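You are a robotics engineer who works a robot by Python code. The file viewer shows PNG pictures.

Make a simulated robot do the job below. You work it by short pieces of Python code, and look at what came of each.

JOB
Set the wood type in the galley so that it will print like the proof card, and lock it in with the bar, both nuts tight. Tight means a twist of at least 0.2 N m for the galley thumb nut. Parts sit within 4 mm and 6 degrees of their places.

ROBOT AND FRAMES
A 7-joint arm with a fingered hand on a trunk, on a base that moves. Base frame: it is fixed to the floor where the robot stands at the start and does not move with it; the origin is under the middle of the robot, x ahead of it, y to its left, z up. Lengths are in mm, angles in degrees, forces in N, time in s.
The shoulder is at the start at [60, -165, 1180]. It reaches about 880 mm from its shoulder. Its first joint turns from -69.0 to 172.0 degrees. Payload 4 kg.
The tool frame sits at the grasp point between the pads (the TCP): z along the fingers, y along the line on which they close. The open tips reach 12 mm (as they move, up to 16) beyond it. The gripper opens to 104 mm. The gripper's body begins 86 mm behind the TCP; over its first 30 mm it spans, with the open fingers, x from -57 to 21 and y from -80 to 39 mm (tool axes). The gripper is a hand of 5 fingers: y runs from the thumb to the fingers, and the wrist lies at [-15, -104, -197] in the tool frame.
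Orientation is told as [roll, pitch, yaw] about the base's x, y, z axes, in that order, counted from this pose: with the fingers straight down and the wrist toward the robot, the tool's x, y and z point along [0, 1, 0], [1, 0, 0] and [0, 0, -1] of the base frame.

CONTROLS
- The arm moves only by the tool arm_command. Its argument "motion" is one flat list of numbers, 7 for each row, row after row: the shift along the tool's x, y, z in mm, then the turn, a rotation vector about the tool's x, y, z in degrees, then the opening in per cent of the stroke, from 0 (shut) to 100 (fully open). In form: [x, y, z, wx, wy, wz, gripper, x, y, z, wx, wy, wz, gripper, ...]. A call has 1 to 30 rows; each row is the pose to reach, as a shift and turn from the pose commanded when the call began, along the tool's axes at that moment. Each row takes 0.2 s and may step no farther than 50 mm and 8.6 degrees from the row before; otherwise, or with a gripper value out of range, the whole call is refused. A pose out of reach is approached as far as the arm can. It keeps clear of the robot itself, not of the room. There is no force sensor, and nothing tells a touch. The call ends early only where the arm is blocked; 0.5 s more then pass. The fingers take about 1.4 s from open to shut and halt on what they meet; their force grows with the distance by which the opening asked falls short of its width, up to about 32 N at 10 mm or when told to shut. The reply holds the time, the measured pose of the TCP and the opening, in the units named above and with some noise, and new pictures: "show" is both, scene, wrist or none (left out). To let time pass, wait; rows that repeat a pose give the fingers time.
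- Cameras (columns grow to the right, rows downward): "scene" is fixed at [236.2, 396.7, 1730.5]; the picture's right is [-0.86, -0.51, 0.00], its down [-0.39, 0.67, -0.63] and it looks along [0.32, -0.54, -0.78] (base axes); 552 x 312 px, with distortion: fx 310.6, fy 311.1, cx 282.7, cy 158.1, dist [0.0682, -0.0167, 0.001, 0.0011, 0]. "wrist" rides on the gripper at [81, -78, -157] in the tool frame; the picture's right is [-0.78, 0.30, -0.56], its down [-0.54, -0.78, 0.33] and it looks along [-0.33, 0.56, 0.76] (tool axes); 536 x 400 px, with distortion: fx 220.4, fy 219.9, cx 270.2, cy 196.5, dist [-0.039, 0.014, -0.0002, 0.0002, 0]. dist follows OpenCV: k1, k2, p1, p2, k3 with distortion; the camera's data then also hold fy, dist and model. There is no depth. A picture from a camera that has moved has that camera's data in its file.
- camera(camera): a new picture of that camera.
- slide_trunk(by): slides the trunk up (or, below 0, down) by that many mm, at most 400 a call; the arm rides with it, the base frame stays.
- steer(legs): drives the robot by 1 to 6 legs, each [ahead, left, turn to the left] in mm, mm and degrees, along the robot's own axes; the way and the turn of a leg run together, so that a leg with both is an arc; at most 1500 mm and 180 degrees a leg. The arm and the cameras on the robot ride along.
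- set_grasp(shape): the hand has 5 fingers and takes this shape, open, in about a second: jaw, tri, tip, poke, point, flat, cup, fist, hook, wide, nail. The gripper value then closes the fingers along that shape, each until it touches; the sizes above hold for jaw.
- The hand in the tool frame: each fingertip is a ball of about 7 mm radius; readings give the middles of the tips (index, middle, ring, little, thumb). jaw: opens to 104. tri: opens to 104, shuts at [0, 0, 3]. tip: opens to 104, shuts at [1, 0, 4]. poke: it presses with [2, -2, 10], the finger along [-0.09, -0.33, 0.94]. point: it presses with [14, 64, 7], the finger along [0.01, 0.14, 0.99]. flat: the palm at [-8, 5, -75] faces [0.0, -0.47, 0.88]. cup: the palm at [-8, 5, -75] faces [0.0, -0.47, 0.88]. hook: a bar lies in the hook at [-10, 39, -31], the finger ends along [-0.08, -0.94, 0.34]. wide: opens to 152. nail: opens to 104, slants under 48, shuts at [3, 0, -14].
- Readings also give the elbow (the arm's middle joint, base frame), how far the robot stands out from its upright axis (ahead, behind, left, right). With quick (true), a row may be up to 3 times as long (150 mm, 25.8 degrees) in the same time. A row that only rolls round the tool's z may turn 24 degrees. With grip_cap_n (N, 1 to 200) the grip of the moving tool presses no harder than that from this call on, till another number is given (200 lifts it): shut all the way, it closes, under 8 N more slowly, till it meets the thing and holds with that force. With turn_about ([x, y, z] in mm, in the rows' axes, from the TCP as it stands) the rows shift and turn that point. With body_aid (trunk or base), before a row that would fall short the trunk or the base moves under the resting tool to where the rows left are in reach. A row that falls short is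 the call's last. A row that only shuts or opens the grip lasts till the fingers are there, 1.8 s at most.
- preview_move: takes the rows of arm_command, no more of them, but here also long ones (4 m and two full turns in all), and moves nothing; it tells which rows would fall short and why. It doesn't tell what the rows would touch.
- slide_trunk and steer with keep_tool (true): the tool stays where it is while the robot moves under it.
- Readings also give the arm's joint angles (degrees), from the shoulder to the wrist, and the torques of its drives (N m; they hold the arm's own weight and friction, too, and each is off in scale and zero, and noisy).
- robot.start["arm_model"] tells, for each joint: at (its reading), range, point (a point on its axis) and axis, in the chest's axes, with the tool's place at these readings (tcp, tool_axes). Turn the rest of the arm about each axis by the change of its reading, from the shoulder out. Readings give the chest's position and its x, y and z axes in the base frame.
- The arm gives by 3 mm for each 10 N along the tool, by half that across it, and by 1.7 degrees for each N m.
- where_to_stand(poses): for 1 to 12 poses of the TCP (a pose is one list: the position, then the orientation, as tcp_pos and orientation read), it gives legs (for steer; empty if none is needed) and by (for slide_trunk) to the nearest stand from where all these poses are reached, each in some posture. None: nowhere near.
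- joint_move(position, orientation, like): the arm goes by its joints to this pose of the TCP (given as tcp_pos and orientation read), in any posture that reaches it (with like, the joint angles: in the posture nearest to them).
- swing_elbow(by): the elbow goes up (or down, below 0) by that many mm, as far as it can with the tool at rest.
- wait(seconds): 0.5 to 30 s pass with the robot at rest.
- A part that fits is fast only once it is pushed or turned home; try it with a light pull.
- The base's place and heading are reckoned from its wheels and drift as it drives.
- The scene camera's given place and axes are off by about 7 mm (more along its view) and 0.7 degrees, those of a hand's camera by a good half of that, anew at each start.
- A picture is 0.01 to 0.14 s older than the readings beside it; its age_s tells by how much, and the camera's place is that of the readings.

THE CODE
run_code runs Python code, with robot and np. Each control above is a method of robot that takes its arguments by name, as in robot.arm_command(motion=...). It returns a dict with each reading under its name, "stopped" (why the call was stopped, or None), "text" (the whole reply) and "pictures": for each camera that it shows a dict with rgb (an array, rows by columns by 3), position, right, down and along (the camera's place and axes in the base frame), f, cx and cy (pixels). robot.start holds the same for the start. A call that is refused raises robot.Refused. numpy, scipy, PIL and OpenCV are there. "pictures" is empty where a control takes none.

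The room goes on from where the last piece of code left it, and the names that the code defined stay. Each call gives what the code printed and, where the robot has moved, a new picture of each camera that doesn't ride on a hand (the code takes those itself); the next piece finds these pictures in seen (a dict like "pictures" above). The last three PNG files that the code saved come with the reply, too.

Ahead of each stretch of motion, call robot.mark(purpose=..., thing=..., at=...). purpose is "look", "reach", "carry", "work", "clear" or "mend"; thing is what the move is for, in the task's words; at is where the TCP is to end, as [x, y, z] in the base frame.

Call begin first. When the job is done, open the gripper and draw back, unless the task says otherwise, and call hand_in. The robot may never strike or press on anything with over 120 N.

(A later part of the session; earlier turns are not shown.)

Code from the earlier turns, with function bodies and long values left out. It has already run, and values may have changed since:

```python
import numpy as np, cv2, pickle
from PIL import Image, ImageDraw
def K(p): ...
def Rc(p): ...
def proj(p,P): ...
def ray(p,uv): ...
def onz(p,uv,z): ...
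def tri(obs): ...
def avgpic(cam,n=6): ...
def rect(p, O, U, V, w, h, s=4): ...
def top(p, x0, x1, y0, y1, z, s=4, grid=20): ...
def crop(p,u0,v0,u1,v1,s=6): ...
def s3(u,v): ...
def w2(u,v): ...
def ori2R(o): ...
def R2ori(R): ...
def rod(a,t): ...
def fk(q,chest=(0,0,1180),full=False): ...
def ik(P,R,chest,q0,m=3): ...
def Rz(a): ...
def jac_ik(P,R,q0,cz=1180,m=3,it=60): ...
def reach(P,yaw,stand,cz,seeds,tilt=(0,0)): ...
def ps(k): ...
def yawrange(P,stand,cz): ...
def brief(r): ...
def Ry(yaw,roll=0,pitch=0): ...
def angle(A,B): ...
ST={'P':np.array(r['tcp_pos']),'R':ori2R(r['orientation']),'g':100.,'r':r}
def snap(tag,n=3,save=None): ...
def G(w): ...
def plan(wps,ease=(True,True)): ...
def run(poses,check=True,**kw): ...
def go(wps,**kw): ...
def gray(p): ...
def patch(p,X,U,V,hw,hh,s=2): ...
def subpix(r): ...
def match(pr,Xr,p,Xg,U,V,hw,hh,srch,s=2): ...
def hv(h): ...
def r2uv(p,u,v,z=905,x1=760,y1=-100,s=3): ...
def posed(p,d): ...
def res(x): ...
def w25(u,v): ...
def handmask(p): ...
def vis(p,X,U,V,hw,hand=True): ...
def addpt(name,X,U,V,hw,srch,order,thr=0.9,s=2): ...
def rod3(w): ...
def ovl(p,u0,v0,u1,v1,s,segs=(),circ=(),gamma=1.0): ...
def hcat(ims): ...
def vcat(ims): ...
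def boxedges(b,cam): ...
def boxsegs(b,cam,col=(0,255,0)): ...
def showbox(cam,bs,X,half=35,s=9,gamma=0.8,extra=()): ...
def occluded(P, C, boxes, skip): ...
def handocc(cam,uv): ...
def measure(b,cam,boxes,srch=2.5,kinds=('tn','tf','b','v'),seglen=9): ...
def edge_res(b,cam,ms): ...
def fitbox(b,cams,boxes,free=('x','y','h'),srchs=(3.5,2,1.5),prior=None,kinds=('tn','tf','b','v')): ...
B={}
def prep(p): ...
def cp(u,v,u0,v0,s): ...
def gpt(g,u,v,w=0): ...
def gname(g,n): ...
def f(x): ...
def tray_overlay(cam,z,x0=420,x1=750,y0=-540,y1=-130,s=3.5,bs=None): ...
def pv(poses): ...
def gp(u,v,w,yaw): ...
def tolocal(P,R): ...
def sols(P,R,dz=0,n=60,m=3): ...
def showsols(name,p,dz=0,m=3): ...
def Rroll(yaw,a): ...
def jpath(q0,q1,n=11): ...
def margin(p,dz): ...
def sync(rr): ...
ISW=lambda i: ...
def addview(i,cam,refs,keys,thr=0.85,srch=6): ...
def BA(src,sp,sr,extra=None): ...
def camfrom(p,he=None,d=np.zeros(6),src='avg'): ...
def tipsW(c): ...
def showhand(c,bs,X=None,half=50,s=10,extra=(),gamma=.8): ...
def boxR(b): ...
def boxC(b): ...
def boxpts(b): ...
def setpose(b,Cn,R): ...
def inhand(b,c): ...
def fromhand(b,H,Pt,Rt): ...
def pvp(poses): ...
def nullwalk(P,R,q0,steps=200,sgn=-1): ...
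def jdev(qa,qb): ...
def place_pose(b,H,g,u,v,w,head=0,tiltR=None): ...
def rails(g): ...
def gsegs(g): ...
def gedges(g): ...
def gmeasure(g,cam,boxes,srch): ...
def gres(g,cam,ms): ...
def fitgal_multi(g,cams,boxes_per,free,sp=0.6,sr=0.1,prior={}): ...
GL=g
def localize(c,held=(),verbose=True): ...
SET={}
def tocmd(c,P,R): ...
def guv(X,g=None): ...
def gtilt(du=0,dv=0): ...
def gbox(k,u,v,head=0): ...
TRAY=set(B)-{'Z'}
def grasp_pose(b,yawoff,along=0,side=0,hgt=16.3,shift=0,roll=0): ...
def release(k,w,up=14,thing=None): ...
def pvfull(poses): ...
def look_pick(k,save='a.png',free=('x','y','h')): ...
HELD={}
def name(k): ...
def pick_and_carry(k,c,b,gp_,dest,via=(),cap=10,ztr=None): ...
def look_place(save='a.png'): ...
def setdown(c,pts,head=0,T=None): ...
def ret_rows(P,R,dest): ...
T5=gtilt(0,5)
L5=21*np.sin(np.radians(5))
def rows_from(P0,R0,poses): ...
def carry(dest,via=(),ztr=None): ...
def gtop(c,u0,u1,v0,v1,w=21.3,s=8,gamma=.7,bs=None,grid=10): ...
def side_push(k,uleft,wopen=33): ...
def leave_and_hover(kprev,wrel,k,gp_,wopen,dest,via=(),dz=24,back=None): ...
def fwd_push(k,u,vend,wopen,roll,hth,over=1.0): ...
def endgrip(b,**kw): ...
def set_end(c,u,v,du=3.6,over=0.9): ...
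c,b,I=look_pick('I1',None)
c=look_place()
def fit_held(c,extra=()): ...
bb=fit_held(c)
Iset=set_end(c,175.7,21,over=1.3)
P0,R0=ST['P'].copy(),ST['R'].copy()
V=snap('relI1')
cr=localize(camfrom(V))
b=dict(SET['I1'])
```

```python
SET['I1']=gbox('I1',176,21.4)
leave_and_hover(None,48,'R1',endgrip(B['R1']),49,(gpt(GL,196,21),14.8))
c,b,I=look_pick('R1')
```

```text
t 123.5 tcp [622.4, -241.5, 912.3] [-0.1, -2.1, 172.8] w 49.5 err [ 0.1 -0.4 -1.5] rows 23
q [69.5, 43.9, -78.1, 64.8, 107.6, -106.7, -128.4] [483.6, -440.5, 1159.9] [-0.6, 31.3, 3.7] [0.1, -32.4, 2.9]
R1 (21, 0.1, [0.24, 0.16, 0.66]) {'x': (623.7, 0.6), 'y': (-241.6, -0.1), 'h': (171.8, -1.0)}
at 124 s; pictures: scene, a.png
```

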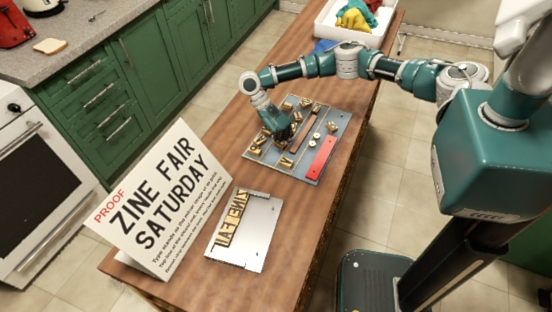

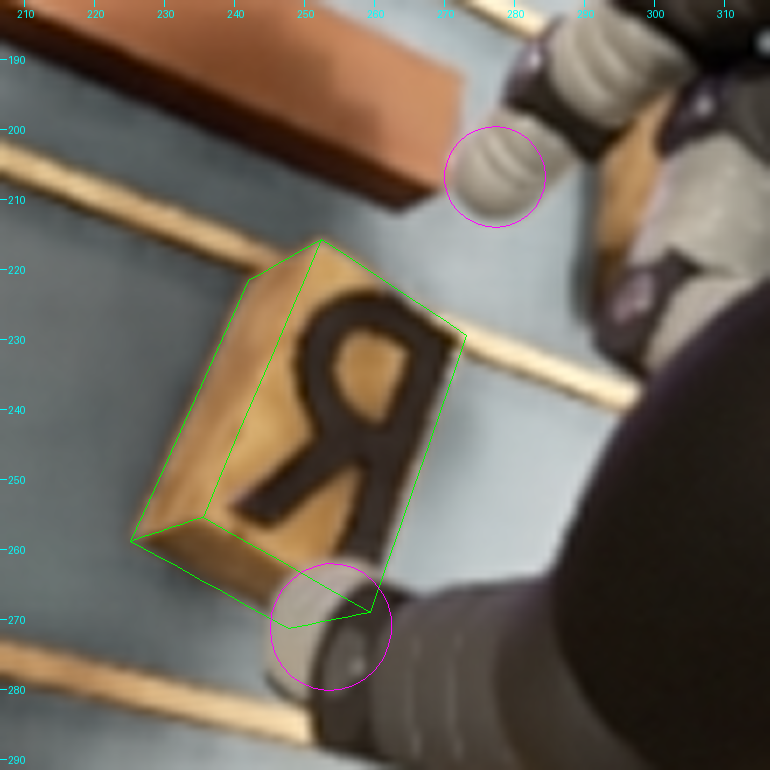

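```python
pick_and_carry('R1',c,b,endgrip(b),lambda b,H:place_pose(b,H,GL,198.5,24,28,0,T5))
c=look_place()
def held_top(c,s=10):
    """the held block's top face, rectified in its own fitted plane"""
    b=fromhand(HELD['b'],HELD['H'],c['Pt'],c['Rt']); R=boxR(b); O=boxC(b)+R@[30,25,b['H']/2]
    q=dict(c); q['rgb']=255*(np.clip(c['rgb'],0,255)/255.)**.55
    I=Image.fromarray(rect(q,O,-R[:,1],-R[:,0],50,60,s)); d=ImageDraw.Draw(I)
    d.rectangle([(25-b['W']/2)*s,9*s,(25+b['W']/2)*s,51*s],outline=(0,255,0)); return I
hcat([held_top(c),gtop(c,160,235,-20,60,13.1,8,1.2)]).save('b.png')
```

```text
t 125.8 tcp [622.7, -240.0, 892.0] [0.0, -2.2, 171.6] w 37.9 err [-0.4  0.1  0.7] rows 4
tips [1.1, 24.8, 4.1] [-0.4, -27.3, 3.3]
t 131.1 tcp [565.1, 184.7, 918.3] [0.0, -6.8, 14.8] w 36.6 err [-0.1  0.9  0.9] rows 23
q [65.0, -0.7, -81.6, 74.3, 20.2, -84.0, 82.1]
held (15, 0.05) {'x': 1.2, 'y': -0.7, 'z': -0.1, 'h': 1.1, 'r': -2.3, 'p': 0.1}
loc [27] [-0.31  0.24  0.58  0.08  0.   -0.05] dTCP [-0.36  0.33  0.51]
held (10, 0.08) {'x': -0.0, 'y': 0.6, 'z': -0.1, 'h': -1.4, 'r': 0.2, 'p': -0.0}
H [ 1.4 -1.4  9.6] at [200.2  26.3  39. ]
   F None [129.7  21.5] 0.0
   A3 None [155.7  21.4] 0.0
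   I1 None [176.   21.4] 0.0
at 131 s; pictures: scene, a.png, b.png
```

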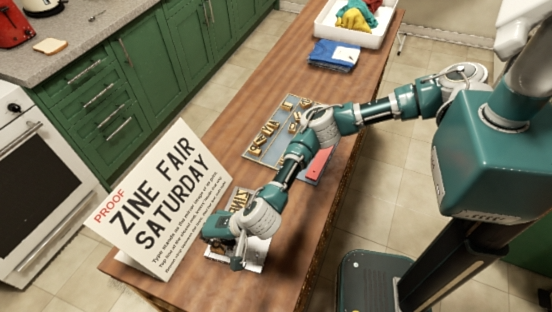

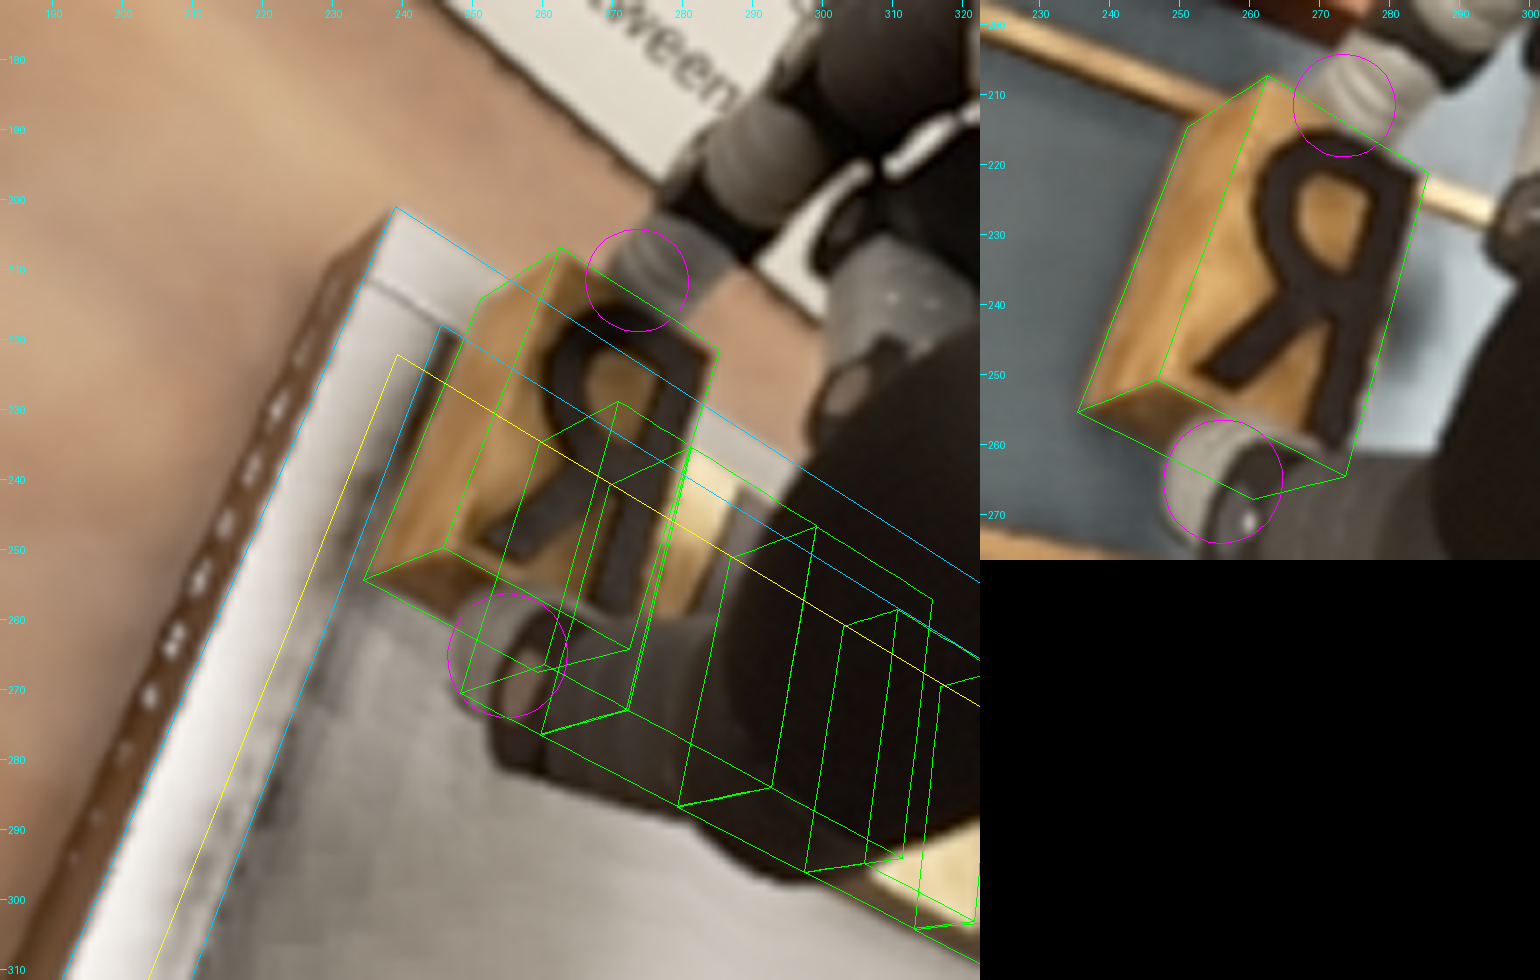

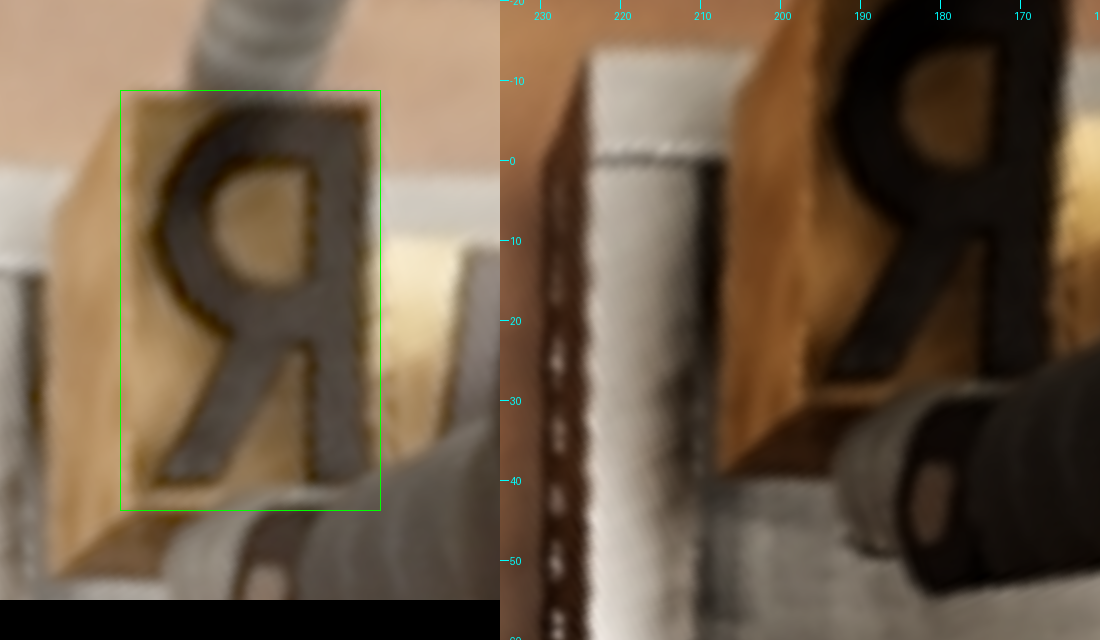

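```python
bb=fromhand(HELD['b'],HELD['H'],c['Pt'],c['Rt']); bb['r']+=0.8; bb['h']+=0.2; HELD['H']=inhand(bb,c)
c3,b2=setdown(c,[(198.6,23,17.5,10,2),(195.6,22.8,17,3,0)],0,T5)
hcat([showhand(c3,[b2],extra=gsegs(GL),gamma=.6,s=8,half=50),gtop(c3,160,235,-20,60,13.1,10,.8)]).save('a.png')
P=boxpts(b2); print([guv(p).round(1) for p in P[:4]])
```

```text
t 131.8 tcp [568.1, 179.7, 907.0] [1.5, -7.2, 14.7] w 36.7 err [-0.8 -0.1  1. ] rows 2
loc [27] [ 0.02  0.7   0.67  0.12 -0.01 -0.06] dTCP [-0.01  0.88  0.59]
held (12, 0.04) {'x': -0.2, 'y': 0.2, 'z': -0.1, 'h': -0.4, 'r': 0.2, 'p': 0.0}
set R1 [195.9  23.   17.6] yaw -0.6 tips [array([195. ,  -1.4,  37. ]), array([194.6,  50.6,  30.9])]
[array([208.7,   2. ,  19.6]), array([182.7,   2.3,  19.4]), array([183.1,  44.1,  15.6]), array([209.1,  43.8,  15.8])]
at 132 s; pictures: scene, a.png
```

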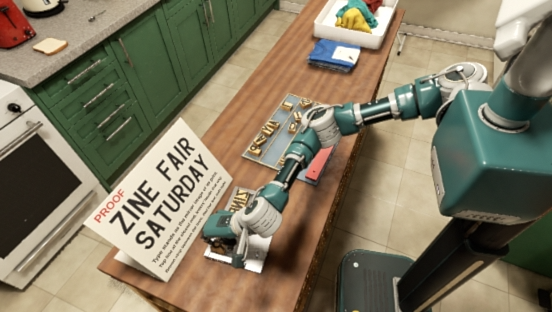

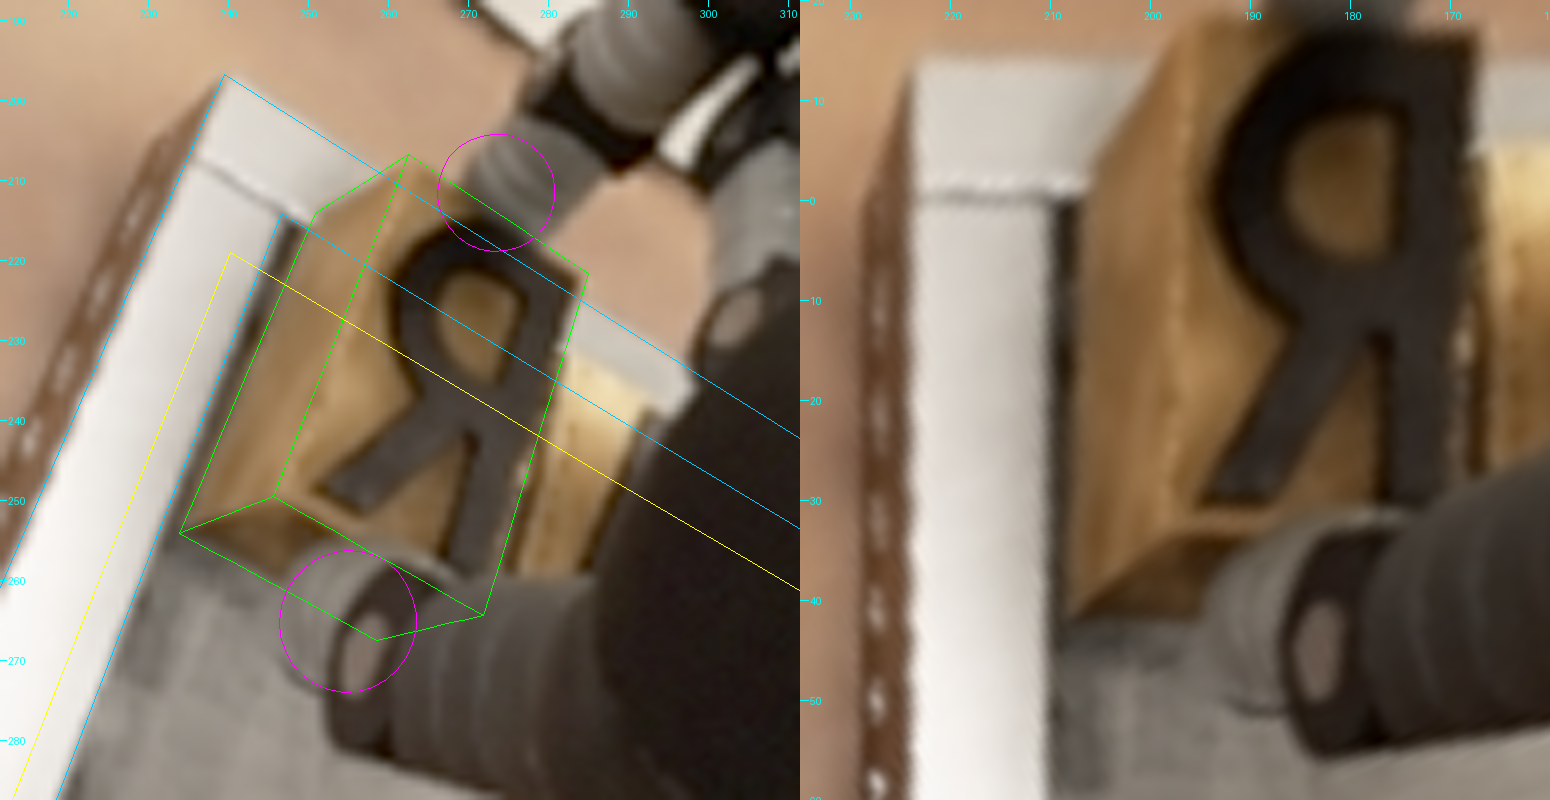

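```python
HELD['H']=inhand(b2,c3)
c4,b4=setdown(c3,[(195.6,22.8,8,6,1),(195.9,22.3,L5+1.0,6,1),(196,20.4,L5+.4,3,0)],0,T5)
hcat([showhand(c4,[b4],extra=gsegs(GL),gamma=.6,s=8,half=50),gtop(c4,160,235,-20,60,21.3,10,.7)]).save('a.png')
```

```text
t 132.9 tcp [569.3, 180.3, 892.5] [0.8, -6.7, 15.4] w 36.6 err [-2.2 -0.4  1.9] rows 4
loc [23] [0.08 0.45 0.64 0.09 0.01 0.02] dTCP [0.06 0.72 0.53]
held (11, 0.06) {'x': -0.1, 'y': -0.4, 'z': -0.0, 'h': 0.8, 'r': 0.1, 'p': 0.0}
set R1 [196.5  21.6   2.5] yaw 1.0 tips [array([196.4,  -3.3,  21.7]), array([195.2,  48.8,  16. ])]
at 133 s; pictures: scene, a.png
```

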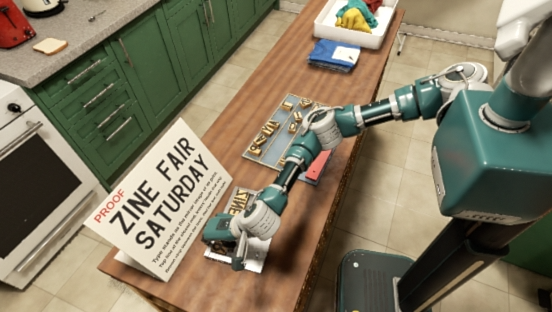

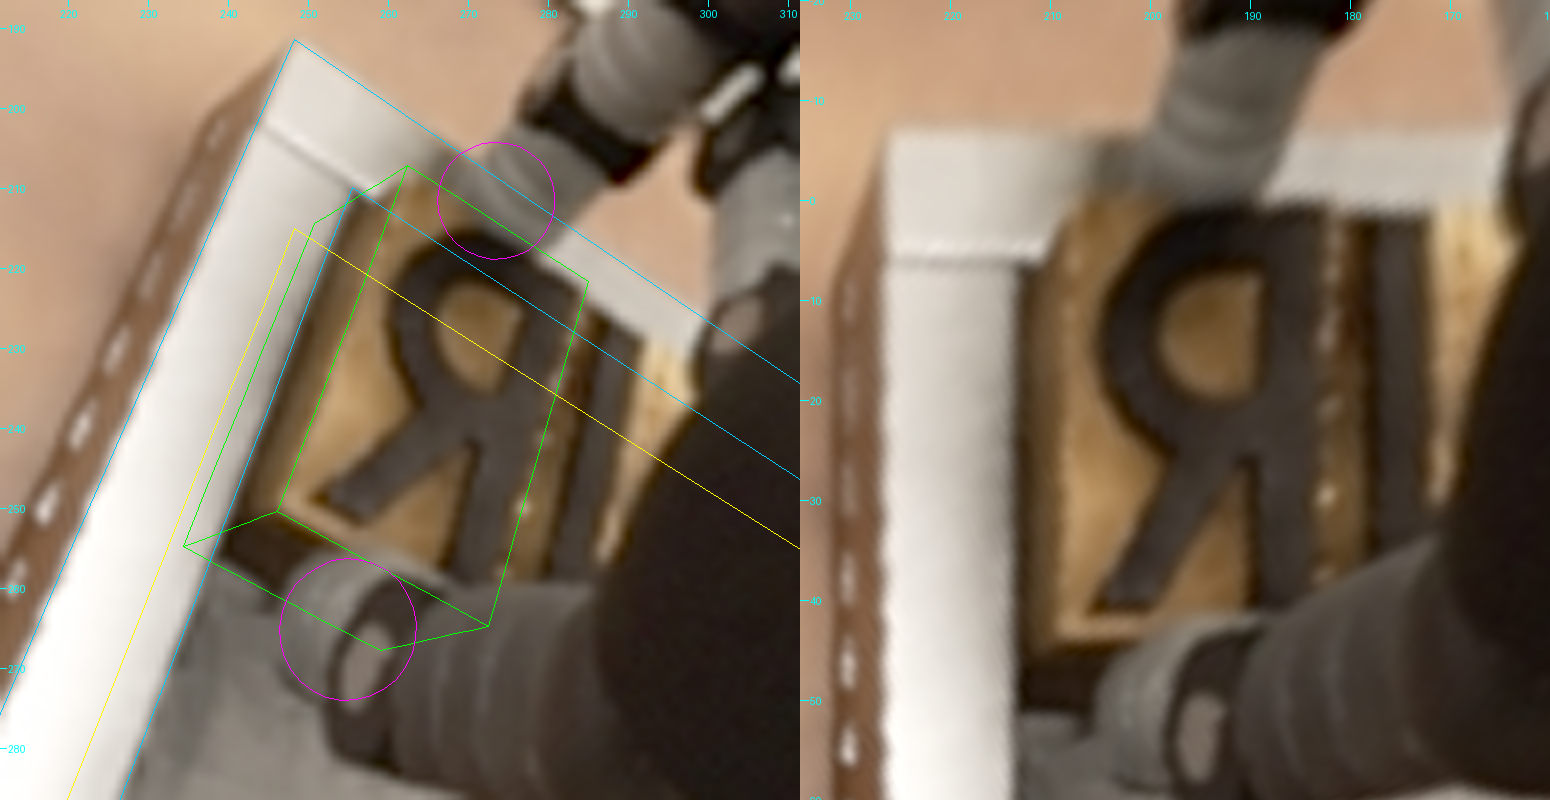

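```python
SET['R1']=gbox('R1',196.2,21.4)
def stripgrip(b): return grasp_pose(b,-90,along=-11,hgt=9.6,roll=-3,shift=-0.5)
leave_and_hover('R1',49,'strip',stripgrip(B['strip']),28,(gpt(GL,94,82),14.8))
V=snap('hovstrip'); c=camfrom(V); b=dict(B['strip']); others=[B[j] for j in TRAY if j!='strip']
print(fitbox(b,[c],others,srchs=(3,2,1.5),prior={'x':2,'y':2,'h':1}),{a:(round(b[a],1),round(b[a]-B['strip'][a],1)) for a in 'xyh'})
ovl(c,130,130,400,360,5,segs=sum([boxsegs(x,c) for x in (b,B['D'])],[]),circ=[(t,6.8,(255,0,255)) for t in tipsW(c)],gamma=.8).save('a.png')
```

```text
t 134.4 tcp [571.8, 180.7, 891.6] [0.9, -6.8, 15.4] w 48.8 err [0.3 0.  1. ] rows 1
t 138.0 tcp [577.4, -344.6, 907.6] [0.1, -2.8, 4.0] w 28.6 err [0.6 0.4 0.7] rows 15
q [45.2, 87.5, -75.3, 128.0, 25.5, -55.7, 83.9] [326.8, -628.2, 1227.0] [0.2, 22.2, 4.4] [-0.9, -22.1, 2.6]
(42, 0.11, [0.13, 0.26, 0.12]) {'x': (575.4, -0.4), 'y': (-334.0, -0.2), 'h': (93.8, 0.0)}
at 138 s; pictures: scene, a.png
```

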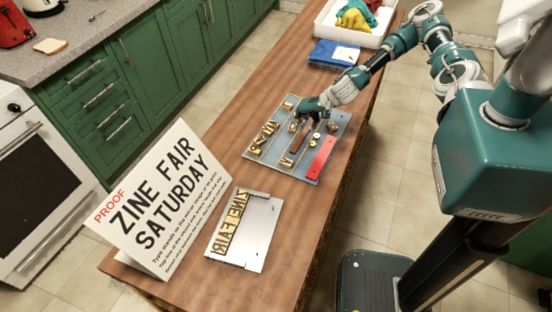

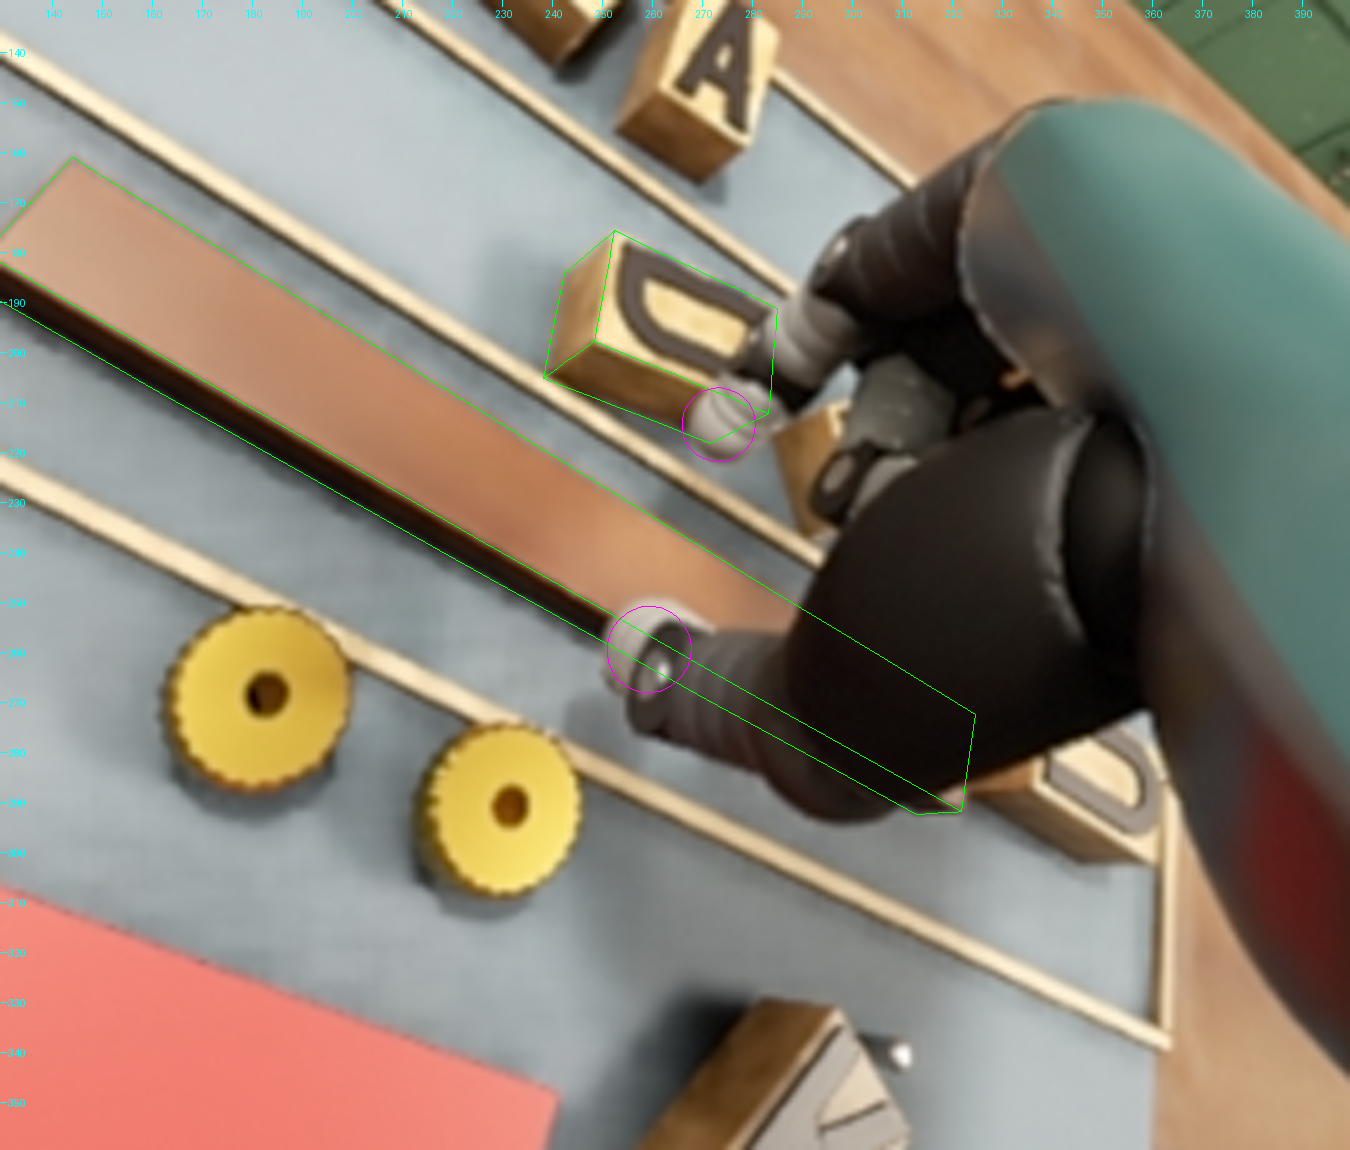

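```python
pick_and_carry('strip',c,b,stripgrip(b),lambda b,H:place_pose(b,H,GL,104.8,82,32,90),cap=15)
V=snap('gstrip'); c=camfrom(V); HELD.pop('cg')
bb=fromhand(HELD['b'],HELD['H'],c['Pt'],c['Rt']); c=localize(c,[bb]); bb=fromhand(HELD['b'],HELD['H'],c['Pt'],c['Rt']); b0=dict(bb)
print(fitbox(bb,[c],[],free=('x','y','z','h','r','p'),srchs=(4,2,1.5),prior={'x':1.5,'y':1.5,'z':.6,'h':2,'r':.6,'p':2}),{a:round(float(bb[a]-b0[a]),1) for a in 'xyzhrp'})
print([guv(p).round(1) for p in boxpts(bb)])
ovl(c,60,70,400,360,4,segs=boxsegs(bb,c)+gsegs(GL),gamma=.8).save('a.png')
gtop(c,60,230,-20,110,21.3,7,.7).save('b.png')
```

```text
t 140.2 tcp [576.8, -346.9, 882.2] [0.0, -3.2, 3.4] w 18.0 err [ 0.3 -0.9 -0.5] rows 4
tips [0.0, 13.0, 3.7] [0.3, -16.5, 1.7]
t 143.3 tcp [537.6, 66.2, 917.0] [-0.1, -2.8, 14.7] w 17.9 err [ 0.1 -2.   2.4] rows 13
q [60.9, 17.7, -80.6, 100.8, 22.8, -91.8, 84.4]
loc [45] [ 0.46  1.42  0.61 -0.09  0.1   0.07] dTCP [0.28 1.31 0.53]
(28, 0.03, [0.33, 0.46, 0.57, 0.56, 0.5, 1.14]) {'x': -1.1, 'y': 1.1, 'z': -0.0, 'h': 1.3, 'r': -0.1, 'p': 0.8}
[array([209.4,  95.7,  32.2]), array([209.9,  74.2,  32.2]), array([ 2. , 69.4, 35.7]), array([ 1.5, 90.9, 35.8]), array([209.7,  95.7,  45.5]), array([210.2,  74.2,  45.5]), array([ 2.2, 69.3, 49. ]), array([ 1.7, 90.8, 49. ])]
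at 143 s; pictures: scene, a.png, b.png
```

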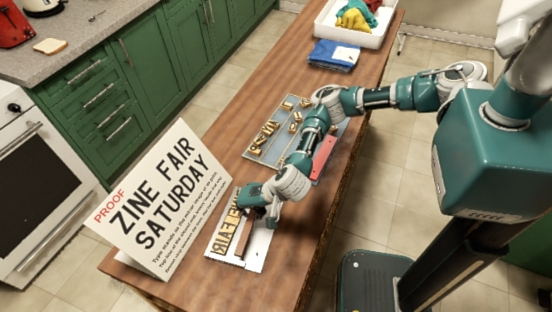

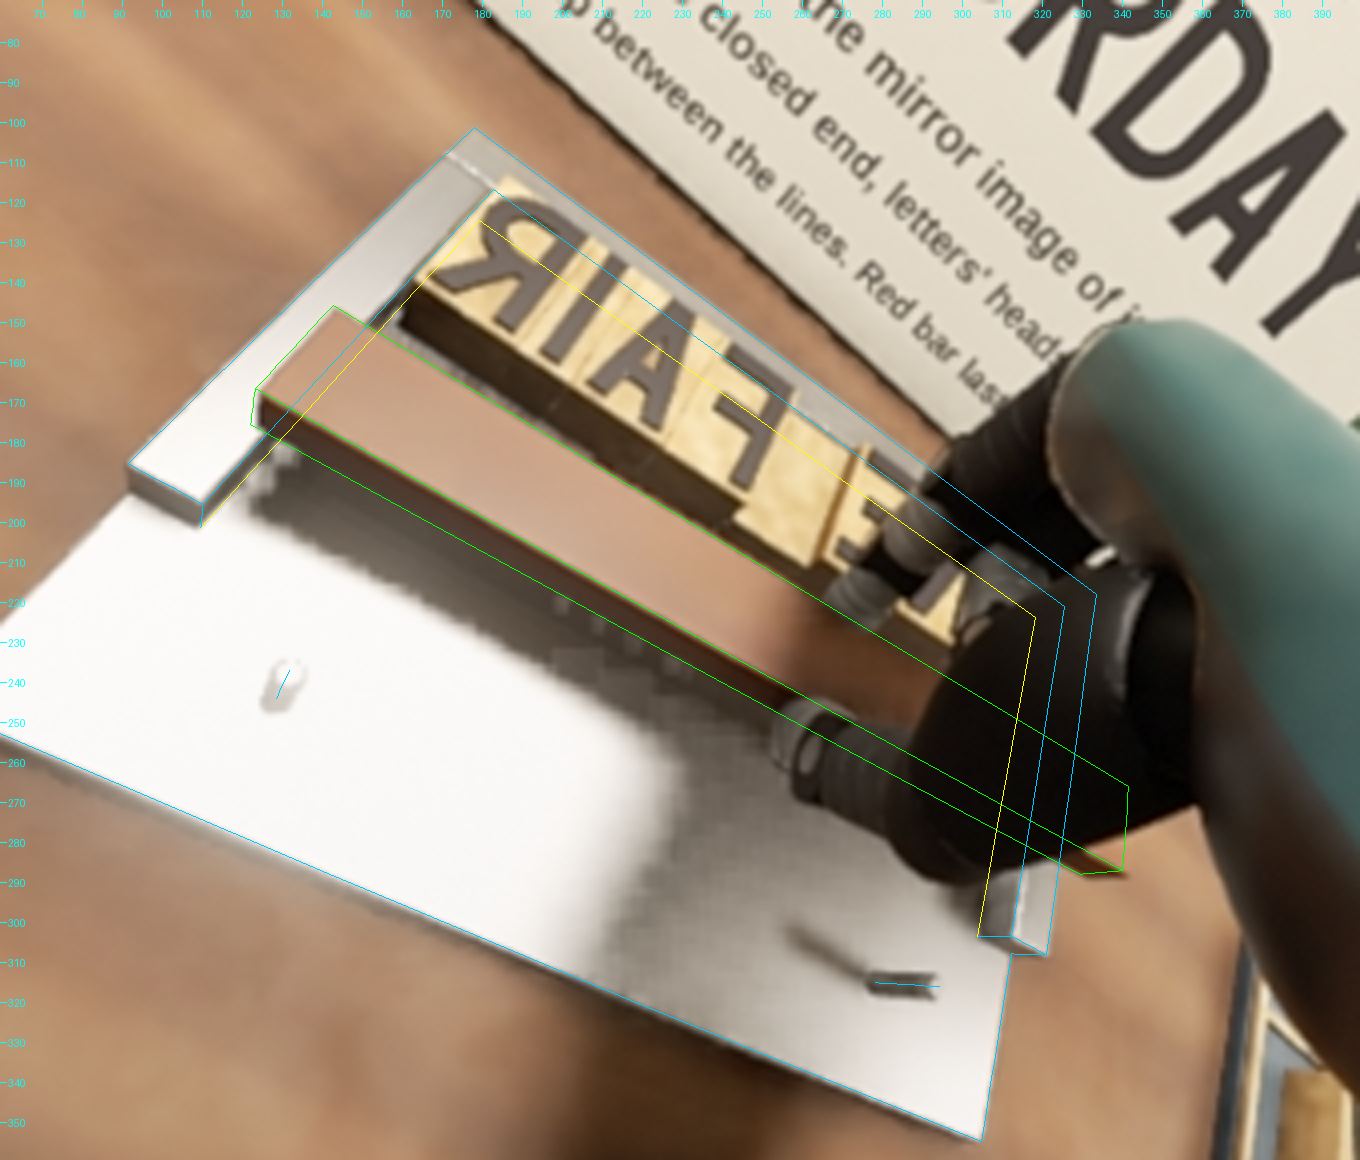

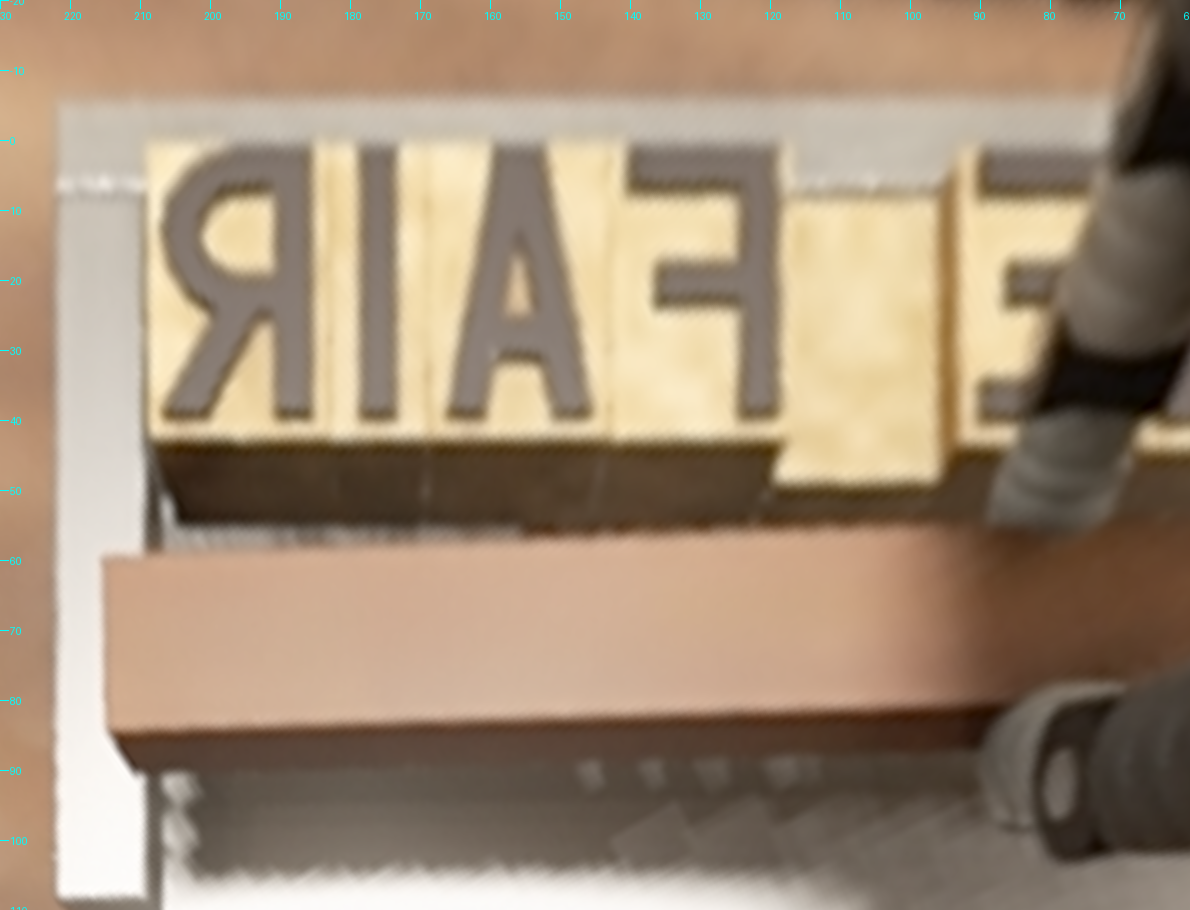

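```python
HELD['H']=inhand(bb,c); b=HELD['b']; H=HELD['H']; T2=gtilt(2.2,0)
wps=[(*tocmd(c,*place_pose(b,H,GL,u,82,w,90,T)),0,sp,bl) for u,w,T,sp,bl in [(104.2,13.3,T2,12,1),(105.9,12.5,T2,3,0.5),(105.7,6,gtilt(1,0),5,1),(105.5,0.0,None,5,0)]]
robot.mark(purpose='carry',thing='brown strip',at=list(wps[-1][0]))
rr=go(wps); V=snap('setstrip'); c3=camfrom(V); b2=fromhand(b,H,c3['Pt'],c3['Rt']); c3=localize(c3,[b2]); b2=fromhand(b,H,c3['Pt'],c3['Rt'])
print(fitbox(b2,[c3],[],free=('x','y','z','h','r','p'),srchs=(4,2,1.5),prior={'x':1.5,'y':1.5,'z':.6,'h':2,'r':.6,'p':2}))
print([guv(p).round(1) for p in boxpts(b2)[:4]],[guv(t).round(1) for t in tipsW(c3)])
ovl(c3,60,50,400,340,4,segs=boxsegs(b2,c3),gamma=.8).save('a.png')
```

```text
t 144.8 tcp [538.3, 68.0, 883.0] [1.1, -2.9, 13.4] w 17.5 err [0.5 0.2 2.5] rows 5
loc [49] [ 0.64  0.01 -0.04 -0.05  0.22  0.08] dTCP [ 0.14  0.02 -0.38]
(37, 0.04, [0.49, 0.4, 1.08, 0.44, 0.49, 0.89])
[array([208.1,  94.8,   7.9]), array([208.2,  73.3,   7.6]), array([ 0.3, 72.8,  0.9]), array([ 0.2, 94.3,  1.2])] [array([93.2, 68.1,  9.3]), array([94.1, 97.7,  9.9])]
at 145 s; pictures: scene, a.png
```

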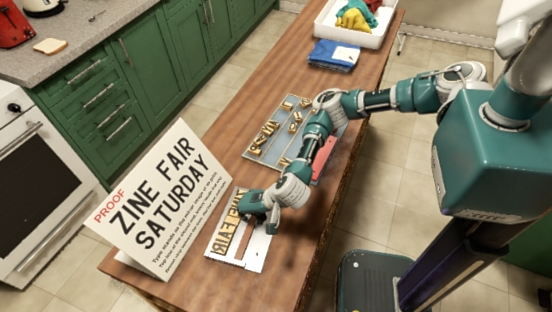

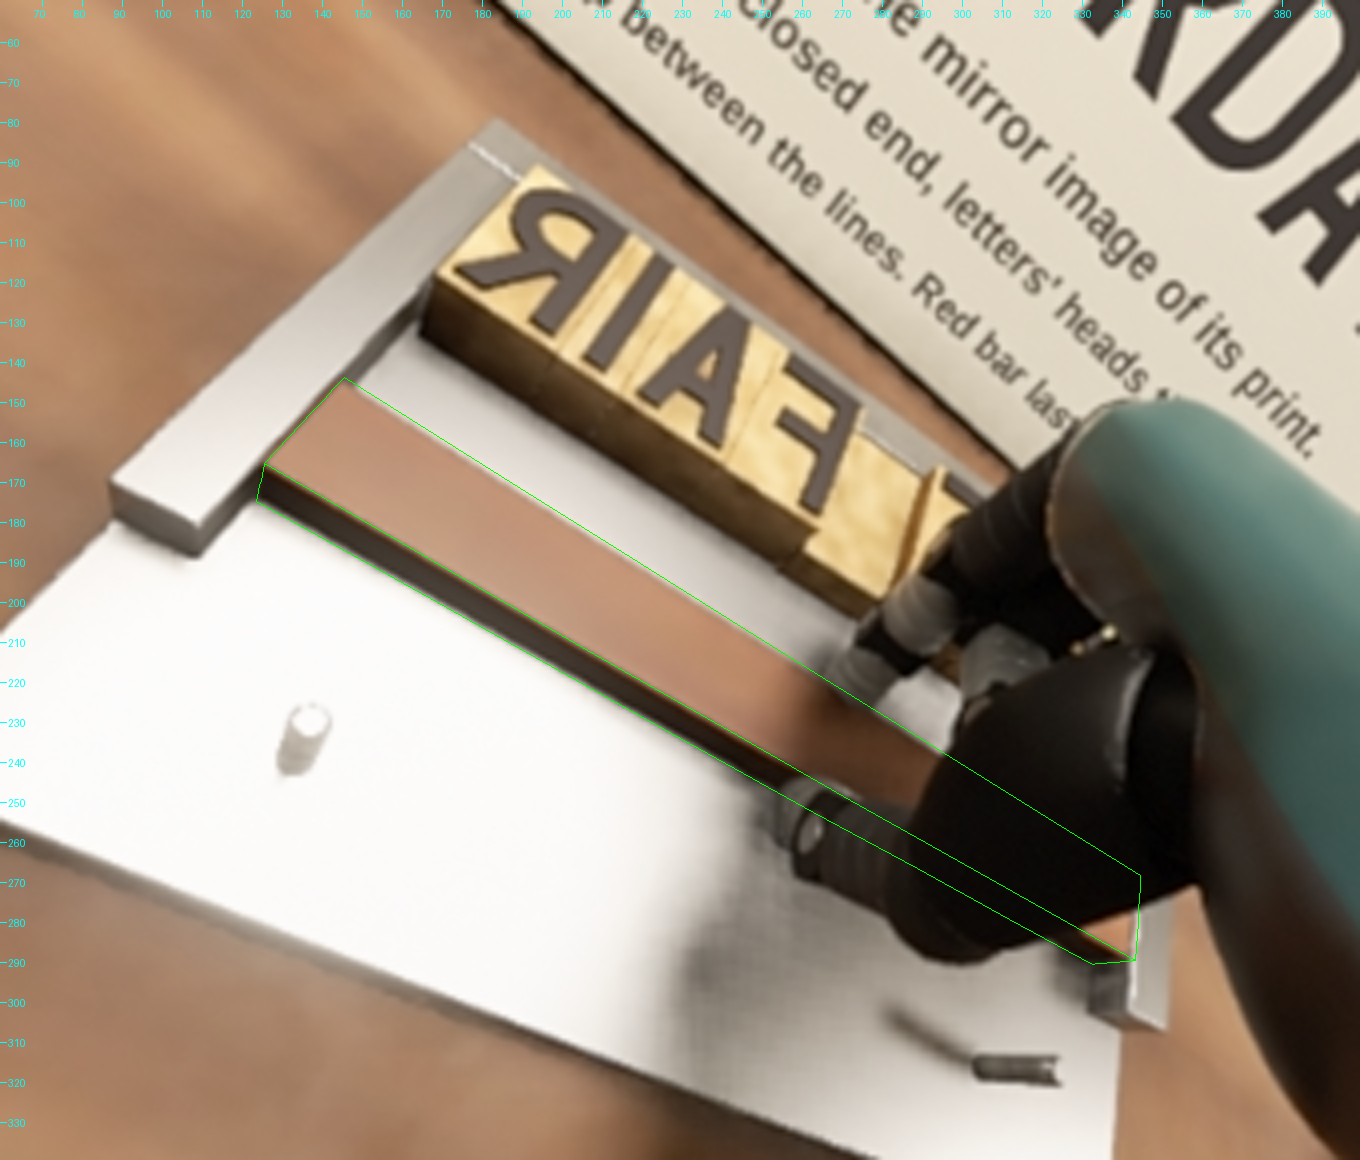

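```python
robot.mark(purpose='clear',thing='brown strip',at=list(ST['P']))
rr=run([(ST['P'],ST['R'],G(28))]); HELD.clear()
V=snap('relstrip'); c=localize(camfrom(V))
B['strip'].update(W=22,L=208.5); sb=gbox('strip',105,83,90)
print(fitbox(sb,[c],[],free=('x','y','h','W'),srchs=(3,2,1.5),prior={'x':2,'y':2,'h':1}),guv(boxC(sb)).round(1),round(sb['h']-GL['h']-90,2),sb['W'])
th1=np.array([0,c['tips'][4][1],2.8]); th2=np.array([0,-31,2.9]); X0=guv(c['Pt']+c['Rt']@th1); print(X0,c['tips'][[0,4]])
R1=Ry(GL['h'])@rod3([-13,0,0]); R2=Ry(GL['h'])@rod3([-23,0,0]); ve=64.2+6.8-1.5
w=[tocmd(c,gpt(GL,X0[0]+4,X0[1]+.5,10.5)-R1@th1,R1)]+[tocmd(c,gpt(GL,104.8,v,10.5)-R2@th2,R2) for v in (X0[1]+.5,ve+4,ve)]
ps_=plan([(*w[0],G(28),45,2),(*w[1],G(47),45,2),(*w[2],G(47),11,1),(*w[3],G(47),3,0)]); print(pvp(ps_))
assert abs(sb['h']-GL['h']-90)<1.5
robot.mark(purpose='work',thing='brown strip',at=list(w[-1][0]))
rr=run(ps_); print(rr['elbow'],rr['joint angles'])
V=snap('pushstrip'); c=localize(camfrom(V)); sb=gbox('strip',105,53.2,90)
print(fitbox(sb,[c],list(SET.values()),free=('x','y','h'),srchs=(3,2,1.5),prior={'x':2,'y':2,'h':1},kinds=('tn','b','v')),guv(boxC(sb)).round(1),round(sb['h']-GL['h']-90,2),[guv(t).round(1) for t in tipsW(c)])
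ovl(c,60,60,400,340,4,segs=boxsegs(sb,c),gamma=.8).save('a.png'); gtop(c,60,230,-20,110,13.2,7,.7).save('b.png')
```

```text
t 146.0 tcp [539.2, 68.5, 881.6] [1.0, -2.9, 13.4] w 27.3 err [1.4 0.7 1.1] rows 1
loc [49] [ 0.56  0.83  0.71 -0.04  0.19  0.05] dTCP [0.1  0.81 0.41]
(38, 0.07, [0.15, 0.22, 0.12, 0.16]) [105.4  81.    6.6] -0.78 22.36875004597643
[ 94.1138064  103.62465064   7.78342586] [[ -0.1  18.7   3.8]
 [ -0.5 -22.5   2.7]]
every row is in reach
t 148.1 tcp [573.4, 87.8, 895.0] [-0.1, -23.1, 14.7] w 46.6 err [ 0.6 -0.9  0.9] rows 8
[465.3, -281.0, 1070.3] [58.8, 15.4, -90.2, 95.8, -1.3, -86.8, 93.9]
loc [29] [0.21 0.25 0.4  0.15 0.03 0.15] dTCP [0.26 0.95 0.21]
(24, 0.12, [0.53, 1.97, 0.08]) [105.   52.5   6.6] -0.04 [array([104.7,  12.5,  35. ]), array([104.9,  71.5,  11.1])]
at 148 s; pictures: scene, a.png, b.png
```

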